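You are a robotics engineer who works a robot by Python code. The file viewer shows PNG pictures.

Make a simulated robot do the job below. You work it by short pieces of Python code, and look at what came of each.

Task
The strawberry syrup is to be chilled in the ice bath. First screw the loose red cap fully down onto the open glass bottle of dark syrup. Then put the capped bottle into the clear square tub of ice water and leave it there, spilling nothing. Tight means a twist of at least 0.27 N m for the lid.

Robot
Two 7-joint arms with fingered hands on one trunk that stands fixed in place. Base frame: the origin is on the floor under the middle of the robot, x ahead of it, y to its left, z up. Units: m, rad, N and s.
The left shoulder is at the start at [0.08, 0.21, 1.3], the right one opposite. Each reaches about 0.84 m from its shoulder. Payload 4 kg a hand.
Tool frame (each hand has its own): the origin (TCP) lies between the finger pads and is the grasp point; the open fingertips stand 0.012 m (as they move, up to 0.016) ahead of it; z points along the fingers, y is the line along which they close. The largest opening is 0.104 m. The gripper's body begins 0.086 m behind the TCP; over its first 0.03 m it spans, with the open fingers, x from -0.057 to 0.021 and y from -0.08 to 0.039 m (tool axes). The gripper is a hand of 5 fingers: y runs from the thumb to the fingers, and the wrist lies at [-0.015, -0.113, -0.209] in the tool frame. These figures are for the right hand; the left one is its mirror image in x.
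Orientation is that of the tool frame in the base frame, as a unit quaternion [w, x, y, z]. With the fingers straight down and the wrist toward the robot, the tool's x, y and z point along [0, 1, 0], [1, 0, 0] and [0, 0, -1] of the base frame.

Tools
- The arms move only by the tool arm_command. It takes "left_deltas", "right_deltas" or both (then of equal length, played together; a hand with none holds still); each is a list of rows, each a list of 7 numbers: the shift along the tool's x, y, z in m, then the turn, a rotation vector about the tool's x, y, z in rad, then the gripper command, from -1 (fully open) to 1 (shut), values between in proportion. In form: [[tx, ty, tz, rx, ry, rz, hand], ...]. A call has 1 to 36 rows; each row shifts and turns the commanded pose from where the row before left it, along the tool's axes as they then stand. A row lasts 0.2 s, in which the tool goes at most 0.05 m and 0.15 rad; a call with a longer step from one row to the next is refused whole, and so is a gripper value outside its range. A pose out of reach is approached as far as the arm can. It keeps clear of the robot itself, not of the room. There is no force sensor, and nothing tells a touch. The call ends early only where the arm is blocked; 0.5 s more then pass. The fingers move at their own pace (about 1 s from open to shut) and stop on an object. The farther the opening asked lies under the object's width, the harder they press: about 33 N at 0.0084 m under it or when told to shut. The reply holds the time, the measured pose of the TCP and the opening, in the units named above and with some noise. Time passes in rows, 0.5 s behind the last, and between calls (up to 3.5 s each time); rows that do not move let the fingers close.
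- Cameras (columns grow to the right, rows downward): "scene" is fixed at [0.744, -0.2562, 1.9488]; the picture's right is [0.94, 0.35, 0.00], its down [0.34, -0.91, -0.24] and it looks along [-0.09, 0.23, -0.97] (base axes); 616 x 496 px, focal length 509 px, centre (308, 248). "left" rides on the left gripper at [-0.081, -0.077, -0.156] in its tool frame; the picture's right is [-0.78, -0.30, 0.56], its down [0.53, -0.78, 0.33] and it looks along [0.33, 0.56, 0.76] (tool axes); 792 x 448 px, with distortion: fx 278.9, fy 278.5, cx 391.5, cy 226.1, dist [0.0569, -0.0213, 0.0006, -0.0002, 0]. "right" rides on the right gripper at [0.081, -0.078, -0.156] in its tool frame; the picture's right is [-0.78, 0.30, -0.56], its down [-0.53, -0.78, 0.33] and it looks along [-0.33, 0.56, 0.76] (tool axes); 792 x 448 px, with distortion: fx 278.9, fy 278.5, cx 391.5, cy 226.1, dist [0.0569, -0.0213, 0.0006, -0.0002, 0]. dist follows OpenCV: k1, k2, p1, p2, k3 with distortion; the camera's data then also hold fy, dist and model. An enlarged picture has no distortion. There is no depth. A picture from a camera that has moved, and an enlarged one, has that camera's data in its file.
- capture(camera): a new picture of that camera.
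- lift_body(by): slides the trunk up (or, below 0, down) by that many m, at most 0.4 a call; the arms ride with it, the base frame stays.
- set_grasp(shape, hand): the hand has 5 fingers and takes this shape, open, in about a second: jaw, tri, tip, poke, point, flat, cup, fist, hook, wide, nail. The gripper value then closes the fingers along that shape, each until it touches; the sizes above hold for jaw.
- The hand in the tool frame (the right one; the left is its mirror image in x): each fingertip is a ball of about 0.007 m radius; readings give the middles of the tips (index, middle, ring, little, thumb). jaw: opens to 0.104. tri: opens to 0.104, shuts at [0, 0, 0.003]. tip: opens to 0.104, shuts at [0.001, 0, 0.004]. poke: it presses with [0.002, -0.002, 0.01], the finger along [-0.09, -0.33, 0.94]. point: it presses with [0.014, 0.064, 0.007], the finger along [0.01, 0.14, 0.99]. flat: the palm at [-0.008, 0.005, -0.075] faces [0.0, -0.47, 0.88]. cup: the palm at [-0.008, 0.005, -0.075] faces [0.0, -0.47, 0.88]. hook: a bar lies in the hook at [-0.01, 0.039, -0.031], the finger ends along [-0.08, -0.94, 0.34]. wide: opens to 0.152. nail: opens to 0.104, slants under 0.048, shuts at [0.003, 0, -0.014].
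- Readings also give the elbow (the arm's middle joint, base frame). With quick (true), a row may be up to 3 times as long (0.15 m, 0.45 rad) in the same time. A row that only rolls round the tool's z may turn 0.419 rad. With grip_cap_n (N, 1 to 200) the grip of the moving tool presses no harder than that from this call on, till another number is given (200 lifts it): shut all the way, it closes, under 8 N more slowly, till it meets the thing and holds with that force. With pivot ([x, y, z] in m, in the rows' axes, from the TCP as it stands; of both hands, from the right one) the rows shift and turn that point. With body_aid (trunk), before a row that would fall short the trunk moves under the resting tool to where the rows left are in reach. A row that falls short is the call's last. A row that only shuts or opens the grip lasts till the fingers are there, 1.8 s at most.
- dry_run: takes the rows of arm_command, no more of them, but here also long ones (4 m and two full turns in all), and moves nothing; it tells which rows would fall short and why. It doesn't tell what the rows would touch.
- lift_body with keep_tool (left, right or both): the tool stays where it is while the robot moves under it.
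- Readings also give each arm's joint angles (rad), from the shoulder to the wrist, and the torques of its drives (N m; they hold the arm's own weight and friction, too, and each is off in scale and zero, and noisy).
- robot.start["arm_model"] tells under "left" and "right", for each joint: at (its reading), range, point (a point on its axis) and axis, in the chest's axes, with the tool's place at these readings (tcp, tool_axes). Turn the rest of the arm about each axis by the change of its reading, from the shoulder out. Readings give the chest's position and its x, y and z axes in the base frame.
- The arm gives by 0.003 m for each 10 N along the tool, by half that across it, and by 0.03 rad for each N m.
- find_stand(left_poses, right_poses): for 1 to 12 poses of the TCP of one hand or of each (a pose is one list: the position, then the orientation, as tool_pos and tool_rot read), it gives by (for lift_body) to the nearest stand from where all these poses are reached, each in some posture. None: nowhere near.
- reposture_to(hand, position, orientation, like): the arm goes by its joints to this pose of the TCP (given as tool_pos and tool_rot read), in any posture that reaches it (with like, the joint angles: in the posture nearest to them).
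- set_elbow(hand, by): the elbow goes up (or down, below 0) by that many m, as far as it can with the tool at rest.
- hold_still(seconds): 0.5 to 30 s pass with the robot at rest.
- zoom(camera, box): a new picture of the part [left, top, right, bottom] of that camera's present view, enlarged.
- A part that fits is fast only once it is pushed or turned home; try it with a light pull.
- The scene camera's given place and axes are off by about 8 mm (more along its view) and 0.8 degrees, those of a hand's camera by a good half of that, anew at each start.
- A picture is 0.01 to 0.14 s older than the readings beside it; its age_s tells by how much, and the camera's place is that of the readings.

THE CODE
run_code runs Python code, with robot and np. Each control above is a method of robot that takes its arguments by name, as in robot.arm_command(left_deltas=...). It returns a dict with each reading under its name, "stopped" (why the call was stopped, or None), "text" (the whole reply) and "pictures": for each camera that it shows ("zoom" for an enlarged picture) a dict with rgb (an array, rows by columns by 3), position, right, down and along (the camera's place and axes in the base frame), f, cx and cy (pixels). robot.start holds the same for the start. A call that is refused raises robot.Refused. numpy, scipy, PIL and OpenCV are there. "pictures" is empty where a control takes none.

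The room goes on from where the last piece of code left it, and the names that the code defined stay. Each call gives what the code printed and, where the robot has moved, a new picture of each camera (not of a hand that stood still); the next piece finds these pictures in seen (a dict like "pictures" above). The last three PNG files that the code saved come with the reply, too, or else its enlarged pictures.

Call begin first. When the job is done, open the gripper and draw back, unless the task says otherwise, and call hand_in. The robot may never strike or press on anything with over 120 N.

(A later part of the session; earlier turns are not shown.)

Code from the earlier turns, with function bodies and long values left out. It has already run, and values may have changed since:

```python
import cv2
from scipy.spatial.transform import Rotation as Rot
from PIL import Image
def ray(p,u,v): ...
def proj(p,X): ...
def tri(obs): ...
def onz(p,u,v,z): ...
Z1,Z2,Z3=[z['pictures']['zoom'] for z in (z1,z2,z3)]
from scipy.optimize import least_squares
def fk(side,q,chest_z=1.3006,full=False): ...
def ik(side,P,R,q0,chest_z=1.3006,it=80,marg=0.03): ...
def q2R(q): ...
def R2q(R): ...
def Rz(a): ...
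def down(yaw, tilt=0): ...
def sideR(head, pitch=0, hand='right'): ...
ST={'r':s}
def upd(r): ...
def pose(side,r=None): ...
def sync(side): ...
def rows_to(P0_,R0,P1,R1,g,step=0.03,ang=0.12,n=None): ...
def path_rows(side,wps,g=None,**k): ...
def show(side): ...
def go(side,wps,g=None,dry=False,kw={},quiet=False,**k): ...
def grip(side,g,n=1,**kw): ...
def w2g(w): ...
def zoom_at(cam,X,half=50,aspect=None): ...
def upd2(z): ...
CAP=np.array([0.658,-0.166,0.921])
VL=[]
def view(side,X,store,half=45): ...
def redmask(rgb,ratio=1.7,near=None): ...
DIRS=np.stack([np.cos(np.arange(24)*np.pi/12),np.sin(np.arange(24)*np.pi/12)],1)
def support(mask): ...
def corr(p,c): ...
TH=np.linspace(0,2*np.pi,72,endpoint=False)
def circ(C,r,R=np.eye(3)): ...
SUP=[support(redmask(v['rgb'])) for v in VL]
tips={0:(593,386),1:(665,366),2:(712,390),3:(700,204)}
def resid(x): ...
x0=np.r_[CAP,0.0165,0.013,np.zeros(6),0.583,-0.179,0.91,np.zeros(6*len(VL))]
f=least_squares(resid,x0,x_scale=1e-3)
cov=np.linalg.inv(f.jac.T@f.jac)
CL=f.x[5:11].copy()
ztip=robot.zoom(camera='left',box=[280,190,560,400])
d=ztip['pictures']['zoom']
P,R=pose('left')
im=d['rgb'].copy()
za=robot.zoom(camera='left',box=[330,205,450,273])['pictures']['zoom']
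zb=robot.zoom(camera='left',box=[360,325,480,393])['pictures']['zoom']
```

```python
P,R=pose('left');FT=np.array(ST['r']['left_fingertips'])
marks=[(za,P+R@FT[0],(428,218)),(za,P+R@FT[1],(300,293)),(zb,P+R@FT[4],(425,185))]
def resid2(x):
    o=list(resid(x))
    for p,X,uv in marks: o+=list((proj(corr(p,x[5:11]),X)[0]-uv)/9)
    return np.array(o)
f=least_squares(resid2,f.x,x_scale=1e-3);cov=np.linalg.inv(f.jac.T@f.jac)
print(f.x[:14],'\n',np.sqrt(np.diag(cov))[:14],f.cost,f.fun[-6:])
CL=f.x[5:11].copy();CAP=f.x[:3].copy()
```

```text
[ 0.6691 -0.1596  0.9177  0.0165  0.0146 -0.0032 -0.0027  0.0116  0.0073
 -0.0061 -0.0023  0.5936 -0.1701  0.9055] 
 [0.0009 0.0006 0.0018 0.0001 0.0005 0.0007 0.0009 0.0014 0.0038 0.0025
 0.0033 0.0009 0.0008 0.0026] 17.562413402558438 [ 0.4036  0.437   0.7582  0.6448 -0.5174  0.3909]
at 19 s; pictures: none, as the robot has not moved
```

```python
Rc=down(-33);G=np.array([0.669,-0.160,0])
go('left',[(G+[0,0,0.96],Rc),(G+[0,0,0.935],Rc)],step=0.015)
view('left',CAP,VL)
for z in(0.925,0.920,0.918,0.916):
    go('left',[(G+[0,0,z],Rc)],step=0.005)
view('left',CAP,VL,half=90);
```

```text
left pos [ 0.6696 -0.1601  0.9369] err [ 0.0006 -0.0001  0.0019] roterr [-0.0018 -0.001  -0.0005] w 0.058 
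  q [-0.37, 1.367, -1.114, 0.356, 0.986, -0.887, 0.148] tau [0.21, 16.86, 2.44, 3.42, -0.04, 0.79, -0.01] elbow [0.3564, 0.1225, 1.1492] chest 1.2191 t 21.3
left pos [ 0.6706 -0.1605  0.9257] err [ 0.0016 -0.0005  0.0007] roterr [-0.0018 -0.001  -0.0005] w 0.058 
  q [-0.382, 1.354, -1.108, 0.332, 0.986, -0.864, 0.134] tau [0.08, 16.29, 2.26, 3.57, -0.08, 0.96, 0.02] elbow [0.3575, 0.1169, 1.146] chest 1.2191 t 22.2
left pos [ 0.6696 -0.1586  0.9208] err [0.0006 0.0014 0.0008] roterr [-0.001   0.0018 -0.0005] w 0.058 
  q [-0.382, 1.346, -1.108, 0.328, 0.984, -0.855, 0.134] tau [-0.38, 16.96, 2.42, 3.21, 0.02, 0.97, -0.04] elbow [0.3572, 0.117, 1.1424] chest 1.2191 t 23.1
left pos [ 0.6692 -0.1597  0.9191] err [0.0002 0.0003 0.0011] roterr [-0.0037  0.0026  0.0023] w 0.058 
  q [-0.386, 1.344, -1.107, 0.323, 0.984, -0.85, 0.131] tau [-0.39, 16.9, 2.51, 3.21, 0.02, 0.95, -0.03] elbow [0.3566, 0.1159, 1.1434] chest 1.2191 t 23.8
left pos [ 0.6691 -0.1606  0.917 ] err [ 0.0001 -0.0006  0.001 ] roterr [ 0.      0.     -0.0005] w 0.058 
  q [-0.389, 1.342, -1.103, 0.314, 0.986, -0.843, 0.126] tau [-0.07, 16.24, 2.16, 3.32, -0.05, 0.95, 0.02] elbow [0.3555, 0.1161, 1.1398] chest 1.2191 t 24.2
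at 24 s; pictures: scene, left, 040_zoom.png, 046_zoom.png
```

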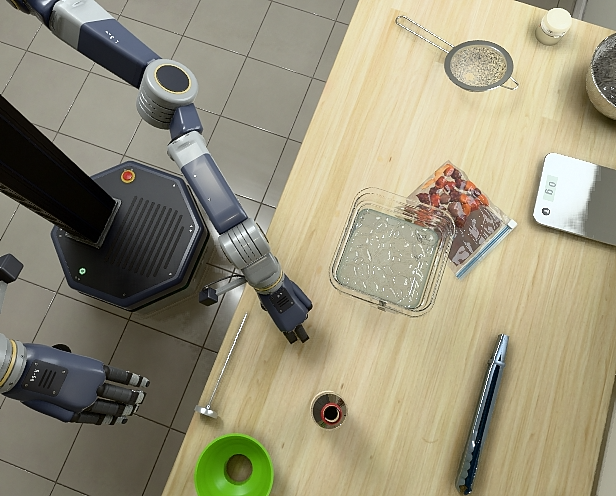

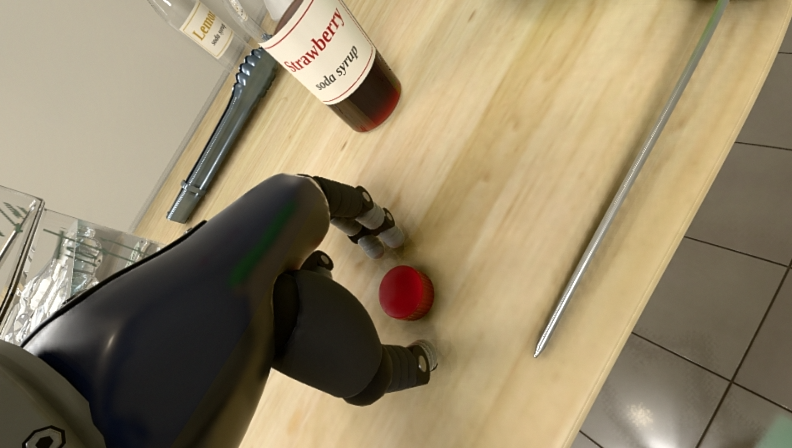

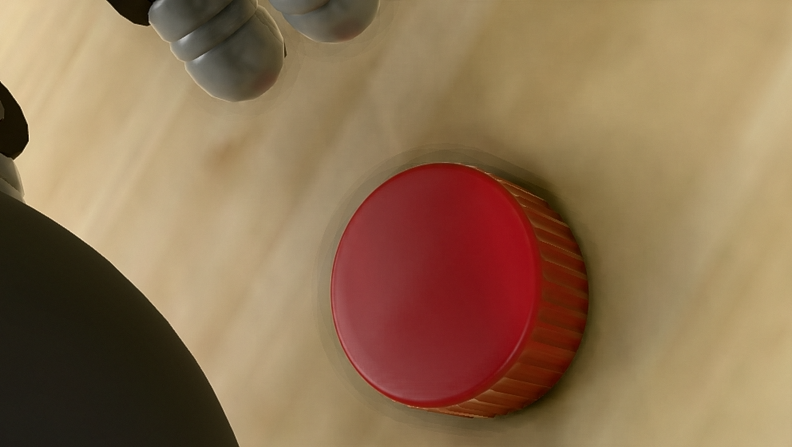

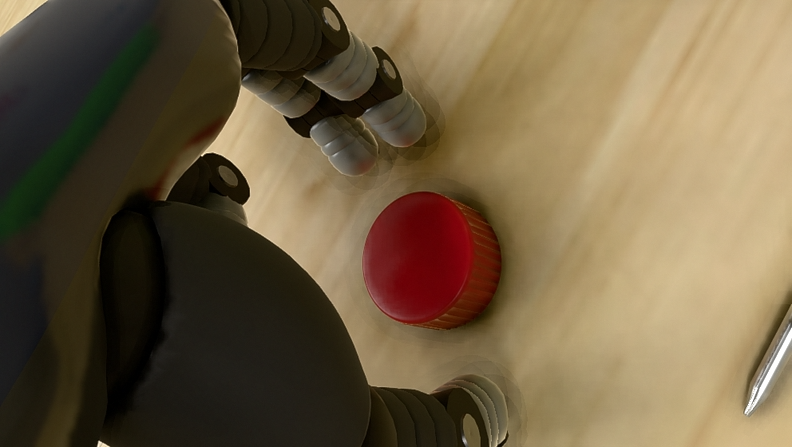

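```python
for z in(0.9145,0.913,0.9115,0.910):
    r=go('left',[(G+[0,0,z],Rc)],step=0.005)
    print(r['left_fingertips'])
    if r['left_joint torques'][5]<0.75 or r['left_joint torques'][1]<14.8: print('touch');break
```

```text
left pos [ 0.6707 -0.1611  0.915 ] err [ 0.0017 -0.0011  0.0005] roterr [ 0.      0.     -0.0005] w 0.058 
  q [-0.393, 1.342, -1.103, 0.307, 0.986, -0.84, 0.122] tau [-0.16, 16.26, 2.27, 3.33, -0.03, 0.95, -0.01] elbow [0.3538, 0.1152, 1.1432] chest 1.2191 t 24.7
[[-0.0084, 0.0368, 0.0037], [0.0087, 0.037, 0.0029], [0.0247, -0.0067, -0.0548], [0.0368, -0.0077, -0.0618], [-0.0003, -0.0382, 0.0029]]
left pos [ 0.6694 -0.1603  0.9138] err [ 0.0004 -0.0003  0.0008] roterr [-0.001   0.0018 -0.0005] w 0.058 
  q [-0.396, 1.34, -1.101, 0.3, 0.988, -0.836, 0.119] tau [-0.15, 16.96, 2.25, 3.34, 0.02, 0.94, -0.03] elbow [0.3542, 0.1155, 1.1426] chest 1.2191 t 25.3
[[-0.0084, 0.0368, 0.0037], [0.0087, 0.037, 0.0029], [0.0247, -0.0067, -0.0548], [0.0368, -0.0077, -0.0618], [-0.0003, -0.0382, 0.0029]]
left pos [ 0.6697 -0.1613  0.9117] err [ 0.0007 -0.0013  0.0002] roterr [ 0.      0.     -0.0005] w 0.058 
  q [-0.396, 1.339, -1.101, 0.302, 0.986, -0.834, 0.122] tau [0.0, 16.34, 1.89, 3.62, -0.1, 0.98, 0.04] elbow [0.3542, 0.1155, 1.1426] chest 1.2191 t 25.8
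[[-0.0084, 0.0368, 0.0037], [0.0087, 0.037, 0.0029], [0.0247, -0.0067, -0.0548], [0.0368, -0.0077, -0.0618], [-0.0003, -0.0382, 0.0029]]
left pos [ 0.6701 -0.1603  0.9123] err [ 0.0011 -0.0003  0.0023] roterr [-0.001   0.0018  0.0013] w 0.0583 
  q [-0.398, 1.337, -1.1, 0.295, 0.986, -0.831, 0.117] tau [-0.42, 16.02, 2.08, 3.01, 0.02, 0.75, -0.04] elbow [0.3552, 0.1156, 1.1423] chest 1.2192 t 26.5
[[-0.0084, 0.0368, 0.0037], [0.0087, 0.037, 0.0029], [0.0247, -0.0067, -0.0548], [0.0368, -0.0077, -0.0618], [-0.0003, -0.0382, 0.0029]]
at 27 s; pictures: scene, left
```

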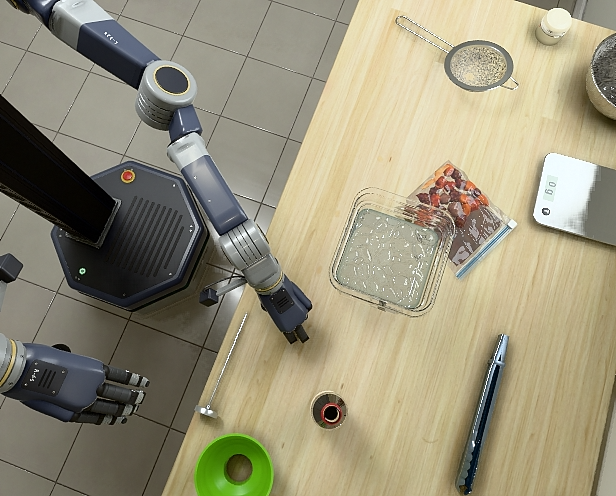

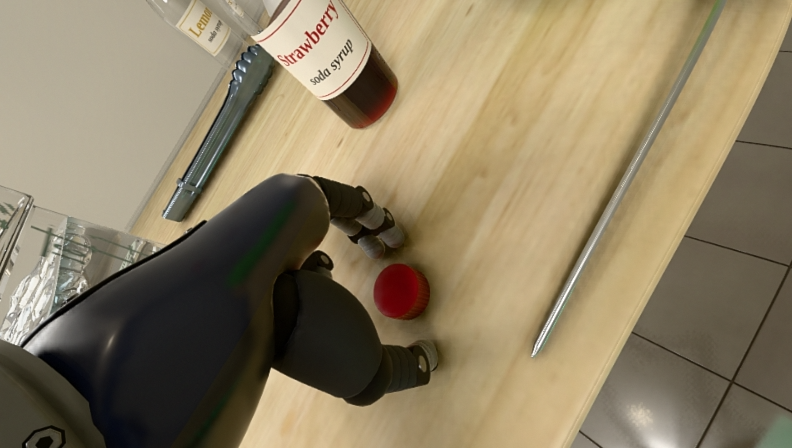

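```python
TZ=0.900
go('left',[(G+[0,0,0.9122],Rc)],step=0.005)
grip('left',w2g(0.042))
grip('left',1,grip_cap_n=15);show('left')
VG=[];view('left',G+[0,0,0.91],VG,half=70);
```

```text
left pos [ 0.6699 -0.1601  0.9123] err [ 0.0009 -0.0001  0.0001] roterr [ 0.      0.     -0.0005] w 0.0592 
  q [-0.396, 1.339, -1.1, 0.302, 0.984, -0.834, 0.12] tau [-0.23, 16.92, 2.33, 3.22, 0.02, 0.88, -0.02] elbow [0.3552, 0.1164, 1.1406] chest 1.2191 t 27.1
left width 0.0403 [[-0.0093, 0.0261, 0.0039], [0.0094, 0.0273, 0.0042], [0.0247, -0.0067, -0.0548], [0.0359, -0.0079, -0.0626], [-0.0002, -0.0279, 0.0032]]
left width 0.0273 [[-0.0086, 0.0196, 0.0031], [0.0089, 0.0204, 0.0042], [0.0252, -0.007, -0.0561], [0.0351, -0.0079, -0.0637], [-0.0005, -0.02, 0.0034]]
left pos [ 0.67   -0.1602  0.9127] err [ 0.001  -0.0002  0.0005] roterr [-0.0018 -0.001  -0.0005] w 0.0273 
  q [-0.396, 1.339, -1.1, 0.3, 0.984, -0.834, 0.12] tau [0.14, 16.24, 2.02, 3.45, -0.06, 0.92, 0.02] elbow [0.3552, 0.1164, 1.1406] chest 1.2191 t 29.4
at 29 s; pictures: scene, left, 057_zoom.png
```

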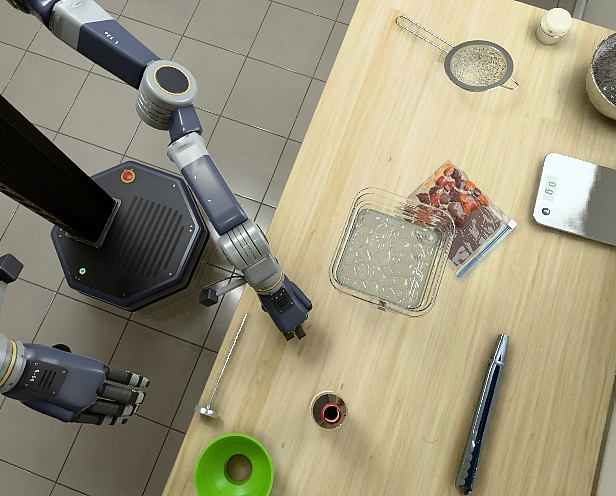

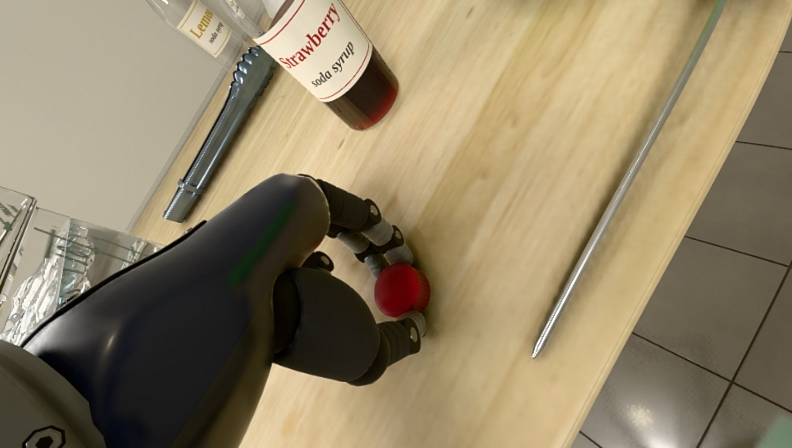

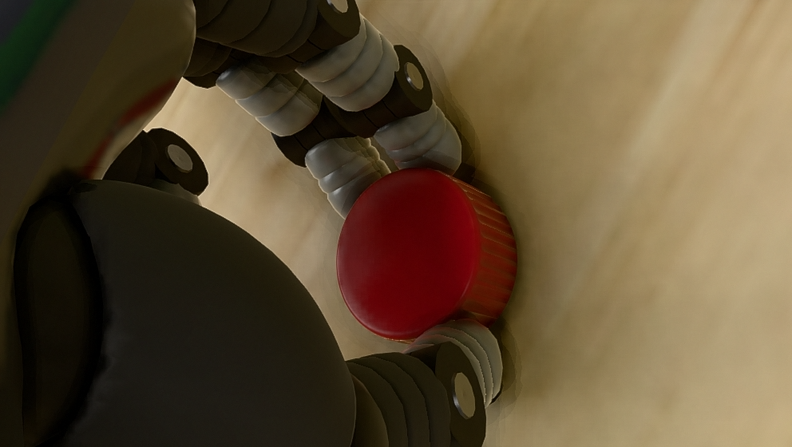

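```python
go('left',[(G+[0,0,0.95],Rc)],step=0.008)
view('left',pose('left')[0],VG,half=70)
VB=[];BT=np.array([0.805,-0.292,1.09])
go('left',[([0.63,-0.15,1.05],Rc),([0.64,-0.16,1.14],down(-33))]);view('left',BT,VB,half=40)
go('left',[([0.60,-0.06,1.16],down(-65))]);view('left',BT,VB,half=40);
```

```text
left pos [ 0.6692 -0.1613  0.9518] err [ 0.0002 -0.0013  0.0018] roterr [-0.0018 -0.001  -0.0005] w 0.0257 
  q [-0.36, 1.4, -1.162, 0.374, 1.035, -0.911, 0.161] tau [-0.35, 16.83, 2.64, 2.87, 0.0, 0.85, -0.03] elbow [0.3625, 0.1246, 1.156] chest 1.2174 t 30.8
left pos [ 0.6401 -0.1597  1.1407] err [0.0001 0.0003 0.0007] roterr [ 0.      0.     -0.0005] w 0.0257 
  q [-0.321, 1.682, -1.072, 0.529, 1.038, -1.279, 0.23] tau [-0.1, 16.46, 3.18, 2.18, -0.18, 0.93, -0.03] elbow [0.3722, 0.1297, 1.2442] chest 1.2212 t 32.9
left pos [ 0.6001 -0.0601  1.161 ] err [ 0.0001 -0.0001  0.001 ] roterr [-0.0054 -0.0033  0.0051] w 0.0254 
  q [0.033, 1.602, -0.902, 0.867, 1.365, -1.473, -0.354] tau [0.12, 14.18, 4.44, 2.2, 0.26, 0.92, -0.04] elbow [0.3814, 0.2343, 1.2176] chest 1.2186 t 35.0
at 35 s; pictures: scene, left, 061_zoom.png, 064_zoom.png, 067_zoom.png
```

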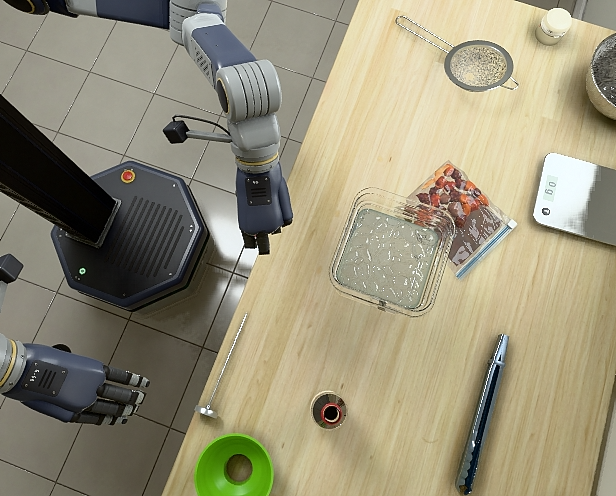

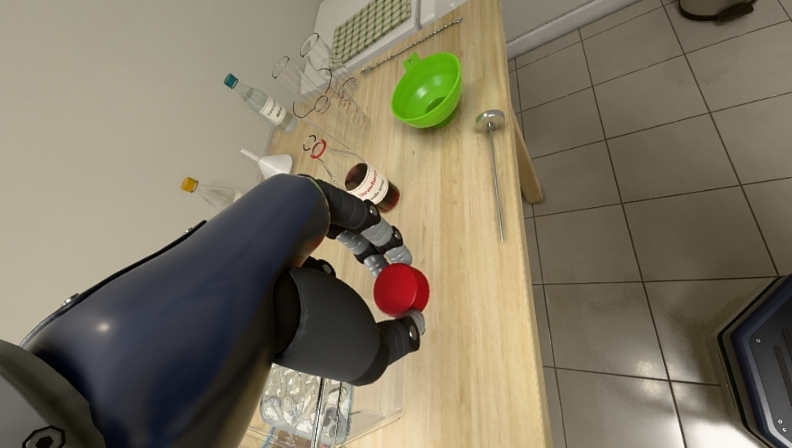

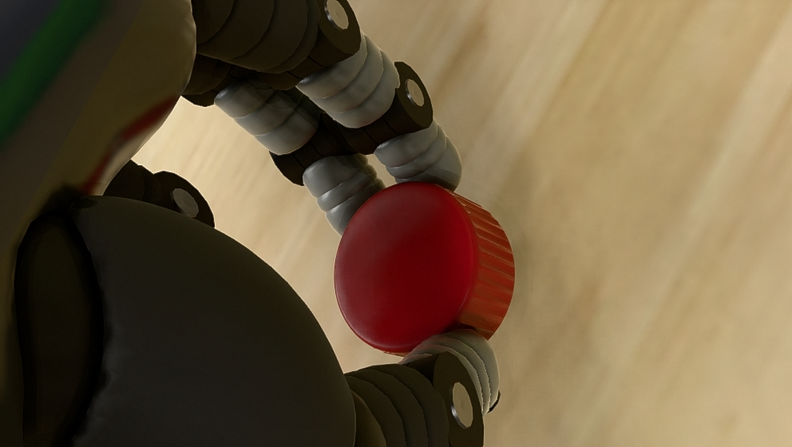

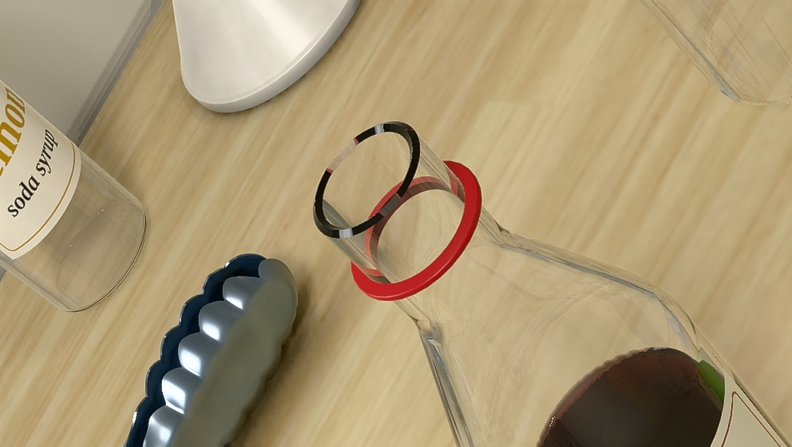

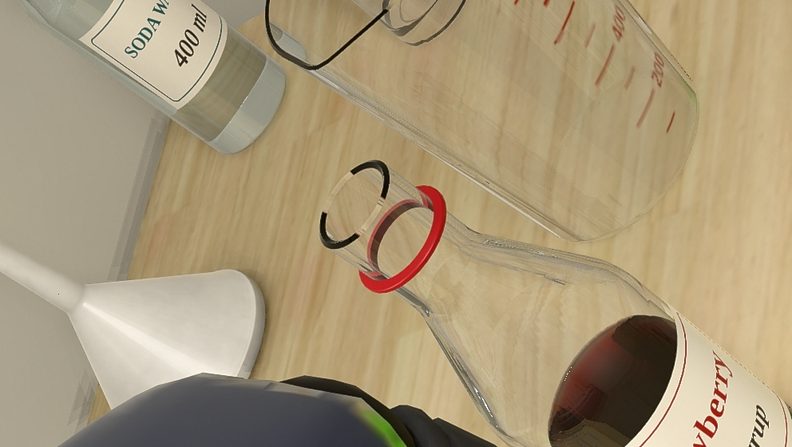

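```python
print(ST['r']['left_fingertips'])
SUP=[support(redmask(v['rgb'])) for v in VL]
tips[7]=(746,415)
def resid3(x): return np.r_[resid2(x),(x[2]-x[4]-TZ)/0.0007]
x0=np.r_[f.x[:14],np.zeros(6*len(VL))]
f=least_squares(resid3,x0,x_scale=1e-3);print(f.x[:14],f.cost,f.fun[-7:])
CL=f.x[5:11].copy();CAPR,CAPH=f.x[3:5]
def fit_ring(views,cs,X0,r0=0.017,h=0.002,fixr=False):
    S=[support(redmask(v['rgb'],2.2)) for v in views]
    def res(x):
        o=[]
        for v,c,sp in zip(views,cs,S):
            uv=proj(corr(v,c),np.vstack([circ(x[:3],x[3]),circ(x[:3]-[0,0,h],x[3])]))
            o+=list((uv@DIRS.T).max(0)-sp)
        return np.r_[o,(x[3]-r0)*(1e6 if fixr else 0)]
    g=least_squares(res,np.r_[X0,r0],x_scale=1e-3,loss='soft_l1');return g.x,np.abs(g.fun).mean()
print('ring',fit_ring(VB,[CL,CL],BT))
print('mouth',tri([(corr(VB[0],CL),366.5,180),(corr(VB[1],CL),355,204.5)]))
print('mouth w/ start view',tri([(corr(VB[0],CL),366.5,180),(corr(VB[1],CL),355,204.5),(corr(Z3,CL),393,63)]))
# label/bottom
zb1=robot.zoom(camera='left',box=[280,110,460,230])['pictures']['zoom']
```

```text
[[-0.0074, 0.0192, 0.0045], [0.0089, 0.0204, 0.0042], [0.0255, -0.0035, -0.0661], [0.037, -0.0062, -0.071], [-0.0005, -0.02, 0.0034]]
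[ 0.6695 -0.159   0.9154  0.0165  0.0148 -0.0032 -0.0027  0.0137  0.004
 -0.0044 -0.0038  0.594  -0.1699  0.903 ] 22.632970765403392 [ 0.0321 -0.0717  0.2298  0.2001 -0.7752  0.9381  0.8135]
ring (array([ 0.811 , -0.2922,  1.0866,  0.0161]), np.float64(2.2371375719012154))
mouth (array([ 0.8108, -0.2922,  1.1025]), array([0.0001, 0.0001]))
mouth w/ start view (array([ 0.8113, -0.2923,  1.1023]), array([0.0001, 0.0003, 0.0004]))
at 35 s; pictures: 069_zoom.png
```

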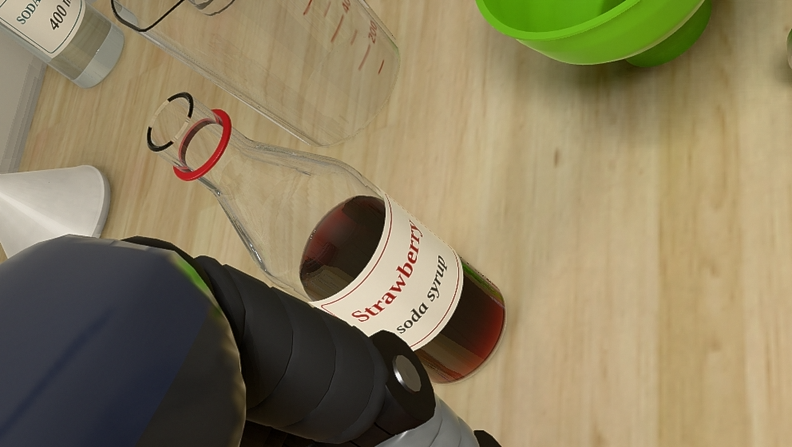

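```python
B0=np.array([0.811,-0.2922,0])
def draw(p,curves,name,col=(0,255,0)):
    im=p['rgb'].copy()
    for c in curves:
        uv=proj(p,c)
        cv2.polylines(im,[np.round(uv*16).astype(np.int32)],True,col,1,cv2.LINE_AA,4)
    Image.fromarray(im).save(name)
draw(corr(zb1,CL),[circ(B0+[0,0,z],0.0325) for z in(0.90,0.94,1.0,1.03)]+[circ(B0+[0,0,1.1023],0.014)],'a.png')
draw(corr(Z3,CL),[circ(B0+[0,0,z],0.0325) for z in(0.90,0.94,1.0,1.03)]+[circ(B0+[0,0,1.1023],0.014)],'b.png')
q0=np.array(ST['r']['right_joint angles'])
for hd,pt in[(0,0),(0,10),(10,10),(20,10)]:
    q=q0.copy();Pa,Ra=pose('right');res=[]
    for Pb,Rb in[([0.62,-0.30,1.12],sideR(hd,pt)),([0.70,-0.30,1.0],sideR(hd,pt)),([0.826,-0.292,0.995],sideR(hd,pt)),([0.72,-0.22,1.02],sideR(hd+10,pt)),([0.645,-0.06,0.995],sideR(hd+35,pt))]:
        Pb=np.array(Pb);rv=Rot.from_matrix(Ra.T@Rb).as_rotvec();em=0
        for t in np.linspace(0,1,12)[1:]:
            q,e=ik('right',Pa+t*(Pb-Pa),Ra@Rot.from_rotvec(rv*t).as_matrix(),q,1.22);em=max(em,e)
        Pa,Ra=Pb,Rb;pts=fk('right',q,1.22,True)[2]
        print(hd,pt,round(em,4),q,'elb',pts[3],'wr',pts[5])
```

```text
0 0 0.0001 [ 0.356   0.3972 -0.5301  1.7636 -0.9631 -1.0054  2.5018] elb [ 0.1707 -0.254   0.9368] wr [ 0.4107 -0.1865  1.105 ]
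0 0 0.0039 [-0.2602  0.4658  0.3169  1.2125 -1.5706 -0.6129  2.972 ] elb [ 0.1927 -0.1734  0.9436] wr [ 0.4895 -0.1873  0.9893]
0 0 0.0447 [-0.1178  0.8592  0.2124  0.7073 -1.5705 -0.5938  2.972 ] elb [ 0.2929 -0.1803  1.0095] wr [ 0.593  -0.1895  1.0247]
0 0 0.0389 [-0.3342  0.5034  0.2807  1.2091 -1.5034 -0.5535  2.9047] elb [ 0.1995 -0.1625  0.9481] wr [ 0.4942 -0.1446  1.0049]
0 0 0.0 [-0.5015  0.2525  0.18    1.4403 -1.3099 -0.3745  2.8144] elb [ 0.1278 -0.1797  0.9248] wr [ 0.4085 -0.0871  0.98  ]
0 10 0.0002 [ 0.448   0.5197 -0.6612  1.8035 -0.7374 -1.2296  2.2982] elb [ 0.197  -0.2793  0.9519] wr [ 0.4111 -0.1865  1.1415]
0 10 0.0 [ 0.379   0.5587 -0.6881  1.2822 -0.9478 -0.978   2.7539] elb [ 0.2112 -0.2755  0.9576] wr [ 0.4913 -0.1866  1.0215]
0 10 0.0078 [-0.1024  0.9539  0.1709  0.5349 -1.5704 -0.6597  2.972 ] elb [ 0.3121 -0.1825  1.0306] wr [ 0.6127 -0.1807  1.0239]
0 10 0.0011 [-0.3391  0.5374  0.2824  1.2876 -1.1393 -0.6522  2.4305] elb [ 0.2079 -0.1588  0.9526] wr [ 0.4947 -0.1445  1.0415]
0 10 0.0 [-0.48    0.2833  0.1524  1.528  -0.8318 -0.5225  2.2348] elb [ 0.1366 -0.177   0.9266] wr [ 0.4089 -0.0868  1.0165]
10 10 0.0002 [ 0.502   0.4449 -0.5583  1.8695 -0.5192 -1.0167  2.0818] elb [ 0.175  -0.2737  0.9421] wr [ 0.3946 -0.2246  1.1415]
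10 10 0.0 [ 0.4103  0.471  -0.5444  1.3582 -0.8543 -0.6915  2.5442] elb [ 0.1871 -0.2674  0.9451] wr [ 0.4747 -0.2245  1.0216]
10 10 0.0002 [ 0.16    0.9127 -0.4598  0.6247 -1.081  -0.5807  2.972 ] elb [ 0.3024 -0.2545  1.0225] wr [ 0.6007 -0.2166  1.0167]
10 10 0.0001 [ 0.2766  0.5222 -0.5068  1.3519 -0.732  -0.6536  2.4208] elb [ 0.2071 -0.2557  0.9514] wr [ 0.4851 -0.1848  1.0415]
10 10 0.0 [ 0.3197  0.3313 -0.716   1.5437 -0.4608 -0.4586  2.1345] elb [ 0.1553 -0.2483  0.9316] wr [ 0.4172 -0.1273  1.0165]
20 10 0.0002 [ 0.5662  0.414  -0.4692  1.8885 -0.1863 -0.8694  1.7931] elb [ 0.1636 -0.2733  0.9383] wr [ 0.3851 -0.2648  1.1415]
20 10 0.0001 [ 0.4204  0.4287 -0.3931  1.3845 -0.5192 -0.4458  2.1377] elb [ 0.1758 -0.2607  0.9396] wr [ 0.465  -0.2648  1.0216]
20 10 0.0002 [ 0.1586  0.8548 -0.1851  0.6857 -1.0522 -0.2796  2.6801] elb [ 0.2906 -0.247   1.0084] wr [ 0.591  -0.2568  1.0167]
20 10 0.0002 [ 0.3832  0.5128 -0.5084  1.3653 -0.3584 -0.4616  2.0581] elb [ 0.1991 -0.268   0.9502] wr [ 0.4825 -0.2261  1.0415]
20 10 0.0 [ 0.5625  0.418  -0.929   1.5129  0.0909 -0.3398  1.7096] elb [ 0.1656 -0.2823  0.9411] wr [ 0.4323 -0.1658  1.0166]
at 35 s; pictures: a.png, b.png
```

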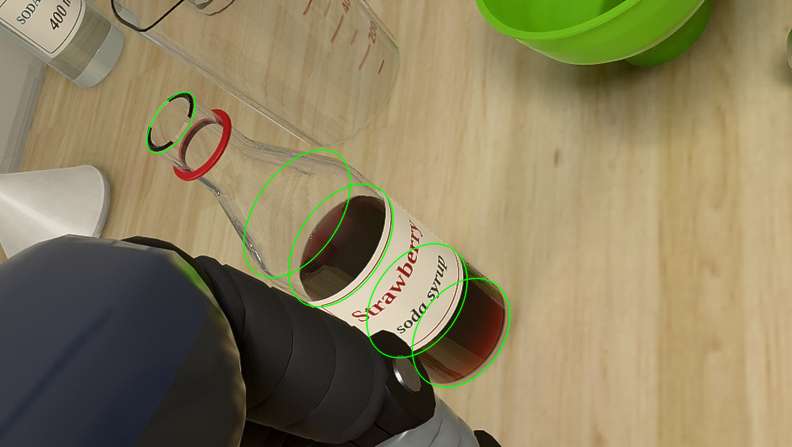

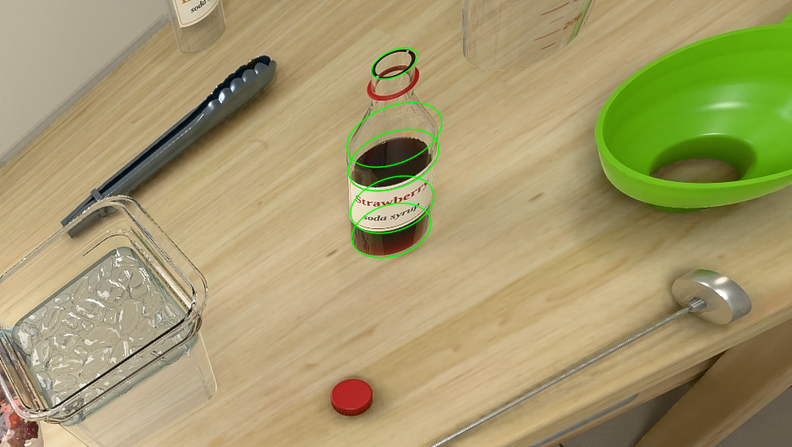

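```python
go('left',[([0.58,0.04,1.2],down(-40))])
sync('right')
Rs=sideR(14,10)
go('right',[([0.64,-0.31,1.13],Rs)],dry=True)
go('right',[([0.64,-0.31,1.13],Rs),([0.78,-0.30,1.07],Rs),([0.826,-0.2885,0.988],Rs),([0.826,-0.2885,1.01],Rs),([0.74,-0.22,1.01],sideR(25,10)),([0.652,-0.062,1.01],sideR(35,10)),([0.652,-0.062,0.988],sideR(35,10))],dry=True,step=0.06,ang=0.25)
```

```text
left pos [0.5798 0.0416 1.2002] err [-0.0002  0.0016  0.0002] roterr [-0.0008  0.0018  0.0028] w 0.0259 
  q [0.316, 1.632, -0.887, 1.225, 1.271, -1.592, 0.133] tau [-0.33, 13.32, 4.78, 1.06, -0.03, 0.77, -0.04] elbow [0.3617, 0.3187, 1.2232] chest 1.2179 t 36.4
every row is in reach
right fingertips at the last pose, as now bent (base frame): [[0.658, -0.364, 1.137], [0.656, -0.365, 1.12], [0.649, -0.367, 1.104], [0.628, -0.37, 1.093], [0.627, -0.251, 1.131]]
every row is in reach
right fingertips at the last pose, as now bent (base frame): [[0.689, -0.106, 0.994], [0.688, -0.108, 0.977], [0.682, -0.112, 0.961], [0.664, -0.123, 0.95], [0.62, -0.012, 0.988]]
at 36 s; pictures: scene, left
```

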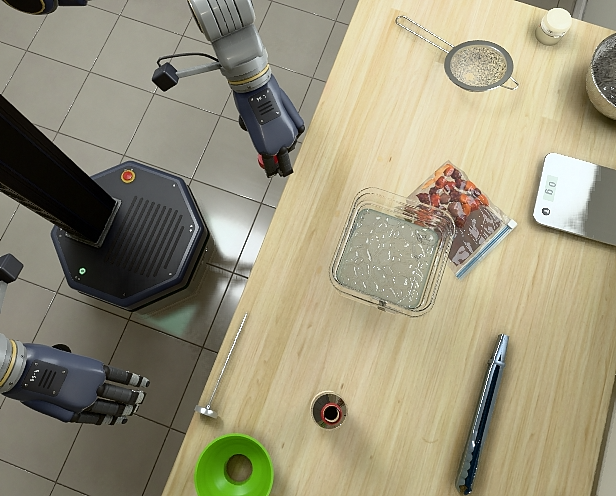

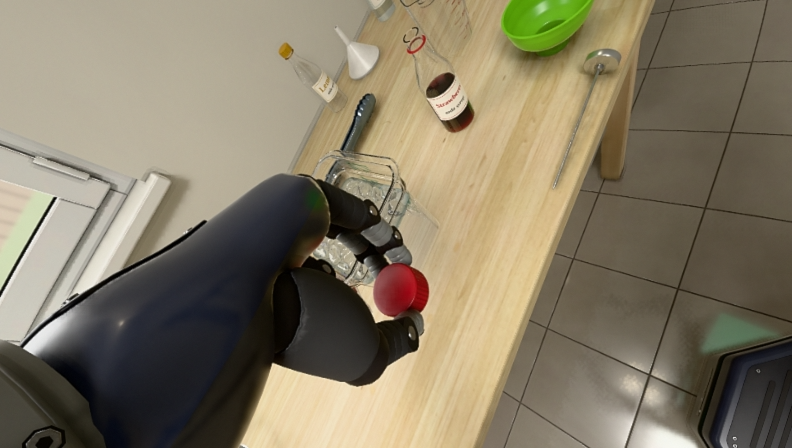

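```python
BT=np.array([0.811,-0.2922,1.0866]);VR=[]
view('right',BT,VR,half=40)
go('right',[([0.64,-0.31,1.13],Rs)]);view('right',BT,VR,half=40)
go('right',[([0.74,-0.30,1.08],Rs)],step=0.02);view('right',BT,VR,half=40);
```

```text
right pos [ 0.6405 -0.3087  1.1309] err [0.0005 0.0013 0.0009] roterr [-0.001  -0.0006  0.0034] w 0.1037 
  q [0.574, 0.525, -0.576, 1.826, -0.353, -0.97, 2.004] tau [0.78, 7.74, 1.04, 4.38, -0.47, 0.86, -0.12] elbow [0.188, -0.2927, 0.9502] chest 1.2199 t 40.6
right pos [ 0.741  -0.2988  1.0813] err [0.001  0.0012 0.0013] roterr [-0.0035 -0.0037  0.0037] w 0.1037 
  q [0.41, 0.688, -0.539, 1.351, -0.534, -0.75, 2.285] tau [-0.24, 9.22, 1.15, 4.26, -0.5, 0.67, -0.09] elbow [0.2383, -0.2894, 0.9771] chest 1.2202 t 42.3
at 42 s; pictures: scene, right, 075_zoom.png, 078_zoom.png, 081_zoom.png
```

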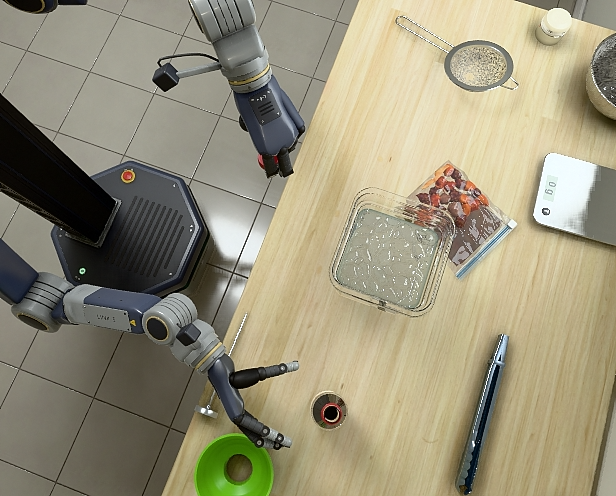

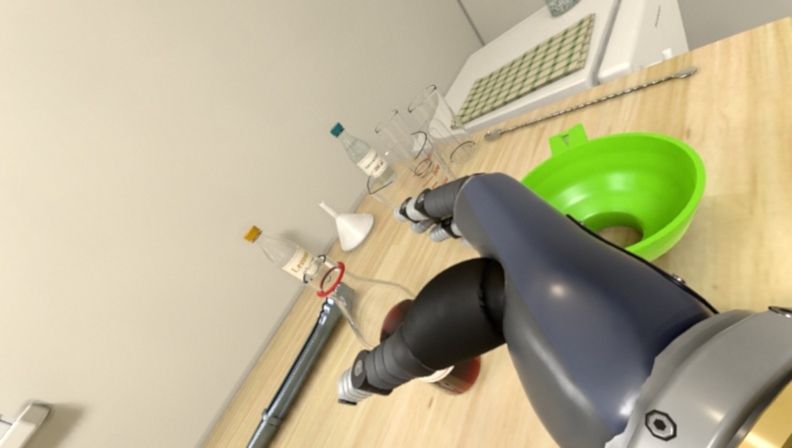

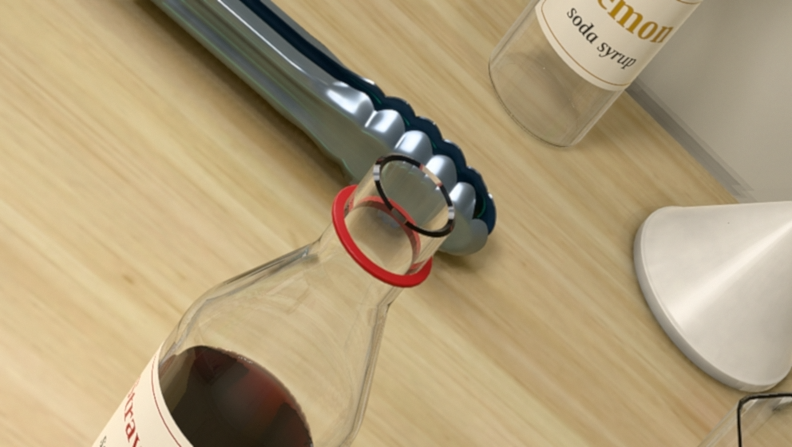

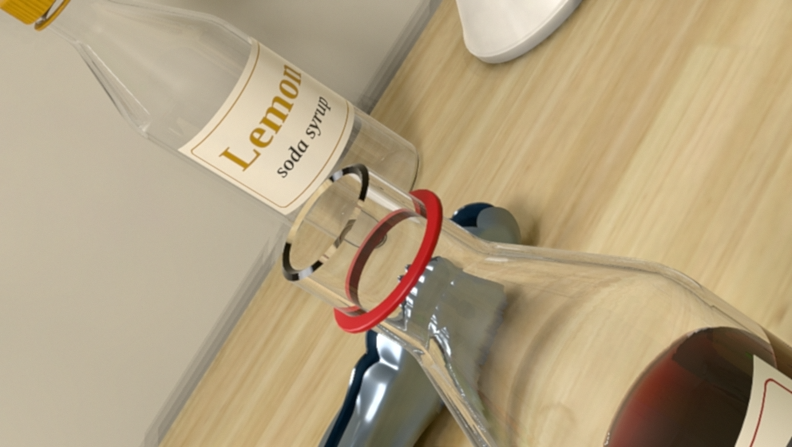

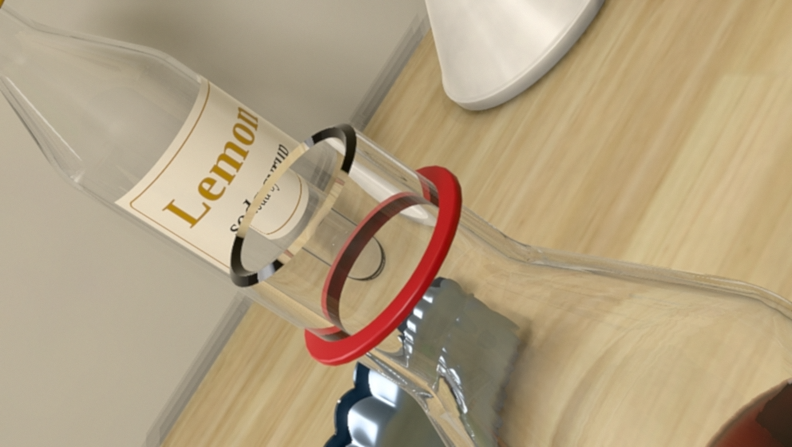

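```python
hd=np.array([np.cos(np.radians(14)),np.sin(np.radians(14)),0])
GB=B0+0.008*hd
go('right',[(GB-0.025*hd+[0,0,1.05],Rs),(GB+[0,0,1.02],Rs)],step=0.015);view('right',BT,VR,half=40)
go('right',[(GB+[0,0,0.988],Rs)],step=0.012);view('right',BT,VR,half=40)
zoom_at('left',B0+[0,0,0.98],half=70);
zoom_at('scene',B0+[0,0,1.0],half=70);
```

```text
right pos [ 0.8178 -0.29    1.0228] err [-0.001   0.0003  0.0028] roterr [-0.0021 -0.0022  0.0048] w 0.1037 
  q [0.244, 0.864, -0.497, 0.827, -0.852, -0.553, 2.71] tau [0.57, 10.68, 0.59, 4.43, -0.6, 0.42, -0.09] elbow [0.2863, -0.2696, 1.0135] chest 1.2196 t 44.9
right pos [ 0.8184 -0.2905  0.9911] err [-0.0004 -0.0002  0.0031] roterr [-0.0021 -0.0022  0.0048] w 0.1037 
  q [0.229, 0.85, -0.503, 0.74, -1.004, -0.515, 2.885] tau [-0.17, 10.9, 0.68, 4.65, -0.48, 0.0, -0.09] elbow [0.2863, -0.2694, 1.0087] chest 1.2196 t 46.4
at 46 s; pictures: scene, right, 088_zoom.png, 090_zoom.png, 092_zoom.png
```

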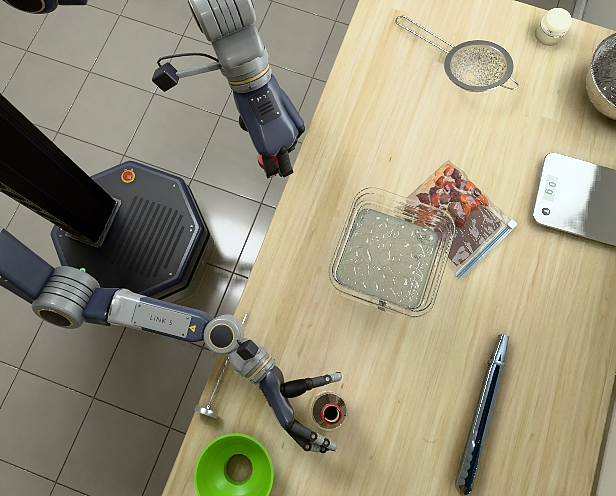

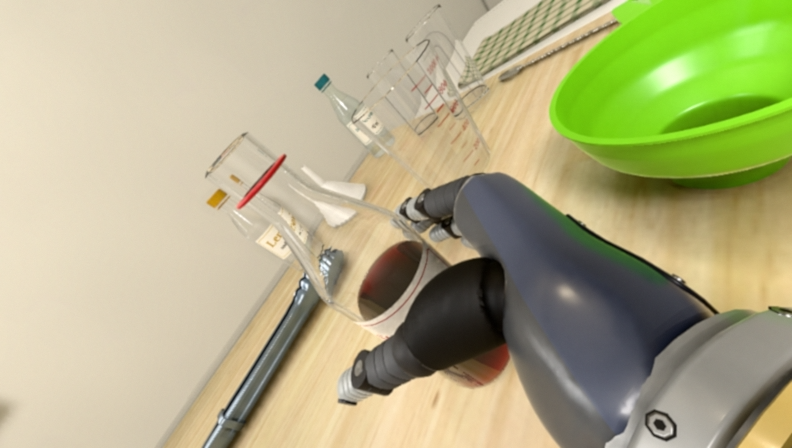

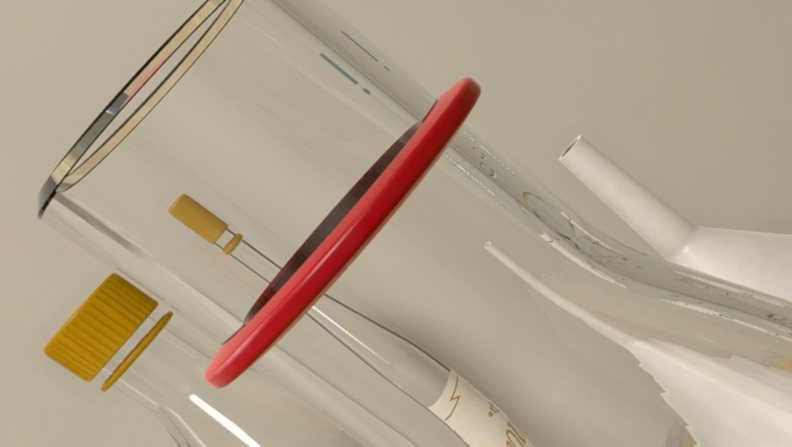

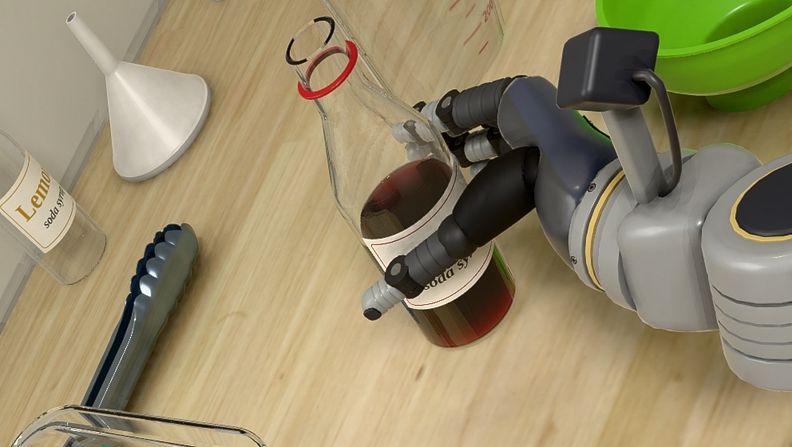

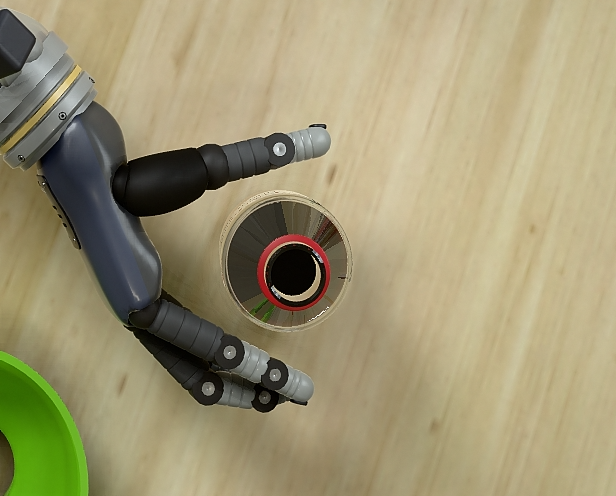

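```python
def ring_sup(v,X,c):
    f_=cv2.GaussianBlur(v['rgb'].astype(np.float32),(0,0),0.8)
    m=((f_[...,0]>1.9*f_[...,1])&(f_[...,0]>90)).astype(np.uint8)
    p=corr(v,c);uv=proj(p,np.vstack([circ(X+[0,0,0.009],0.024),circ(X-[0,0,0.011],0.024)]))
    roi=np.zeros_like(m);cv2.fillConvexPoly(roi,cv2.convexHull(uv.astype(np.int32)),1)
    m=cv2.morphologyEx(m*roi,cv2.MORPH_OPEN,np.ones((2,2),np.uint8))
    n,lab,st,ce=cv2.connectedComponentsWithStats(m);return lab==1+np.argmax(st[1:,4])
def ring_pts(X,r,h,R=np.eye(3)):
    a=R[:,2]
    return np.vstack([circ(X+a*h/2*np.sin(t),r-h/2+h/2*np.cos(t),R) for t in np.radians([-90,-45,0,45,90])])
Z6_=np.zeros(6)
RM=[ring_sup(v,BT,Z6_) for v in VR];LM=[ring_sup(v,BT,CL) for v in VB]
def hullres(mask,uv):
    # only directions along the ring's long axis and its near side are trusted; robust loss does the rest
    return (uv@DIRS.T).max(0)-support(mask)
def resR(x):
    X=x[:3];r,h=x[3:5];c=x[5:11];o=[]
    for i,(v,m) in enumerate(list(zip(VR,RM))+list(zip(VB,LM))):
        e=x[11+6*i:17+6*i];p=corr(corr(v,c if i<len(VR) else CL),e)
        o+=list(hullres(m,proj(p,ring_pts(X,r,h)))/2)+list(e[:3]/0.0005)+list(e[3:]/0.0015)
    return np.r_[o,c[:3]/0.005,c[3:]/0.007,(X-[0.811,-0.2922,1.0856])/0.001]
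SUPc={}
_sup=support
def support(mask):
    k=id(mask)
    if k not in SUPc or SUPc[k][0] is not mask: SUPc[k]=(mask,_sup(mask))
    return SUPc[k][1]
g=least_squares(resR,np.r_[BT,0.0165,0.0025,np.zeros(6+6*(len(VR)+len(VB)))],x_scale=1e-3,loss='soft_l1')
print(g.x[:11],g.cost);CR=g.x[5:11].copy();RR_,RH_=g.x[3:5];BT=g.x[:3].copy()
draw(corr(VR[-1],CR),[circ(BT,RR_),circ(B0+[0,0,1.1023],0.0135)],'a.png')
grip('right',w2g(0.08));grip('right',w2g(0.068))
grip('right',1,grip_cap_n=8);show('right')
p=robot.capture(camera='right')['pictures']['right']
d=robot.zoom(camera='right',box=[150,100,420,340])['pictures']['zoom']
draw(corr(d,CR),[circ(BT,RR_),circ(B0+[0,0,1.1023],0.0135),circ(B0+[0,0,0.998],0.031)],'b.png')
```

```text
[ 0.8105 -0.2917  1.0855  0.0165  0.0015  0.0005  0.0011  0.0078  0.0143
  0.0027  0.0042] 69.81741263160856
right width 0.0808 [[0.0059, 0.0477, 0.0044], [-0.0113, 0.0456, 0.004], [-0.0275, 0.0477, 0.0004], [-0.0412, 0.0488, -0.0152], [0.0, -0.0469, 0.0027]]
right width 0.0693 [[0.0062, 0.0405, 0.0031], [-0.0103, 0.0404, 0.0037], [-0.0271, 0.0423, -0.0001], [-0.0414, 0.0424, -0.0125], [-0.0002, -0.042, 0.0037]]
right width 0.0545 [[0.0063, 0.033, 0.0044], [-0.0102, 0.0333, 0.004], [-0.0273, 0.0368, 0.0], [-0.0421, 0.0405, -0.0118], [-0.0009, -0.037, 0.0036]]
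right pos [ 0.8187 -0.2892  0.99  ] err [-0.0001  0.0011  0.002 ] roterr [-0.001  -0.0006  0.0034] w 0.0545 
  q [0.229, 0.852, -0.504, 0.737, -1.005, -0.513, 2.889] tau [-0.29, 10.67, -0.11, 4.0, -0.63, 0.1, 0.0] elbow [0.2863, -0.2694, 1.0087] chest 1.2196 t 50.1
at 50 s; pictures: scene, right, a.png, b.png
```

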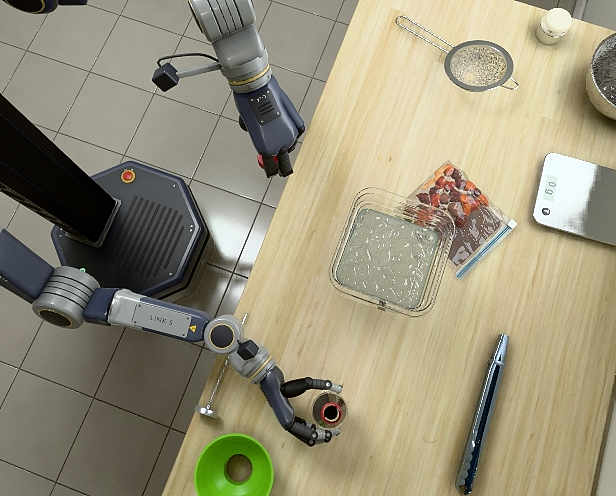

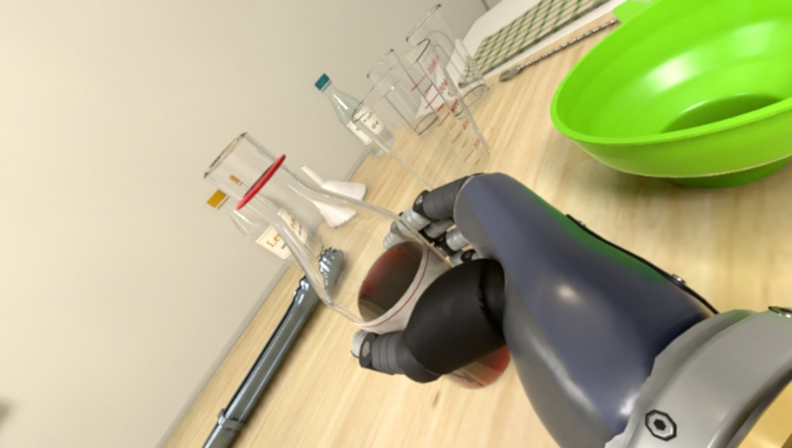

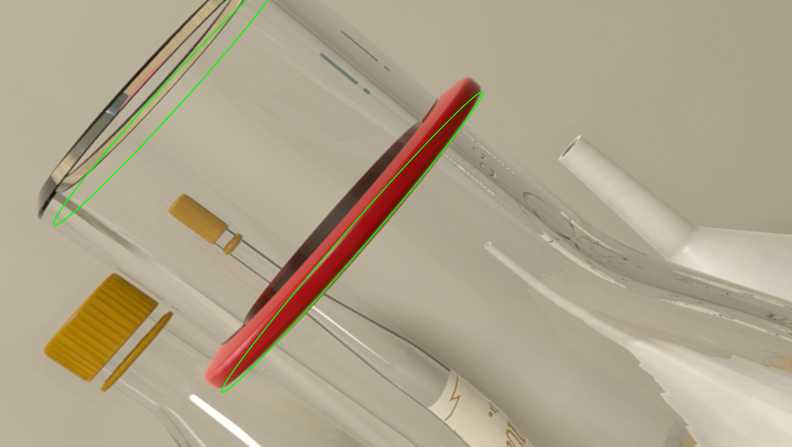

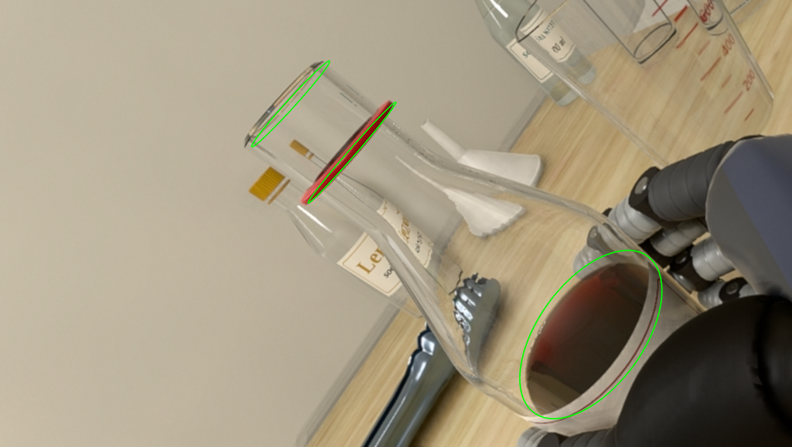

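```python
RB=[150,100,420,340]
def rz(box=RB): 
    d=dict(robot.zoom(camera='right',box=box)['pictures']['zoom']);d['tool']=pose('right');return d
d_up=d
grip('right',1,grip_cap_n=25);show('right')
d1=rz();draw(corr(d1,CR),[circ(BT,RR_),circ(B0+[0,0,1.1023],0.0135),circ(B0+[0,0,0.998],0.031)],'a.png')
go('right',[(GB+[0,0,1.012],Rs)],step=0.004)
print(ST['r']['right_fingertips'])
d2=rz();d2b=dict(d1);d2b['rgb']=d2['rgb'];draw(corr(d2b,CR),[circ(BT,RR_),circ(B0+[0,0,1.1023],0.0135),circ(B0+[0,0,0.998],0.031)],'b.png')
```

```text
right width 0.049 [[0.0056, 0.0311, 0.0043], [-0.0107, 0.0331, 0.0039], [-0.0285, 0.0356, -0.0003], [-0.0421, 0.0405, -0.0118], [-0.0006, -0.0332, 0.0032]]
right pos [ 0.8189 -0.289   0.9902] err [0.0001 0.0013 0.0022] roterr [-0.0066 -0.0013  0.0039] w 0.049 
  q [0.227, 0.852, -0.504, 0.737, -1.007, -0.515, 2.889] tau [0.78, 10.83, 0.58, 4.44, -0.61, 0.17, -0.01] elbow [0.2873, -0.2709, 1.0103] chest 1.2196 t 50.8
right pos [ 0.8189 -0.2896  1.0145] err [0.0001 0.0007 0.0025] roterr [ 0.0006 -0.0032  0.0019] w 0.0403 
  q [0.232, 0.857, -0.483, 0.808, -0.897, -0.541, 2.749] tau [0.66, 13.37, 0.58, 6.51, -0.94, 0.54, -0.02] elbow [0.289, -0.2715, 1.01] chest 1.2199 t 53.3
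[[0.006, 0.0238, 0.0034], [-0.0101, 0.0258, 0.004], [-0.0268, 0.0311, -0.0003], [-0.0413, 0.0357, -0.0123], [0.0001, -0.0284, 0.0017]]
at 53 s; pictures: scene, right, a.png, b.png
```

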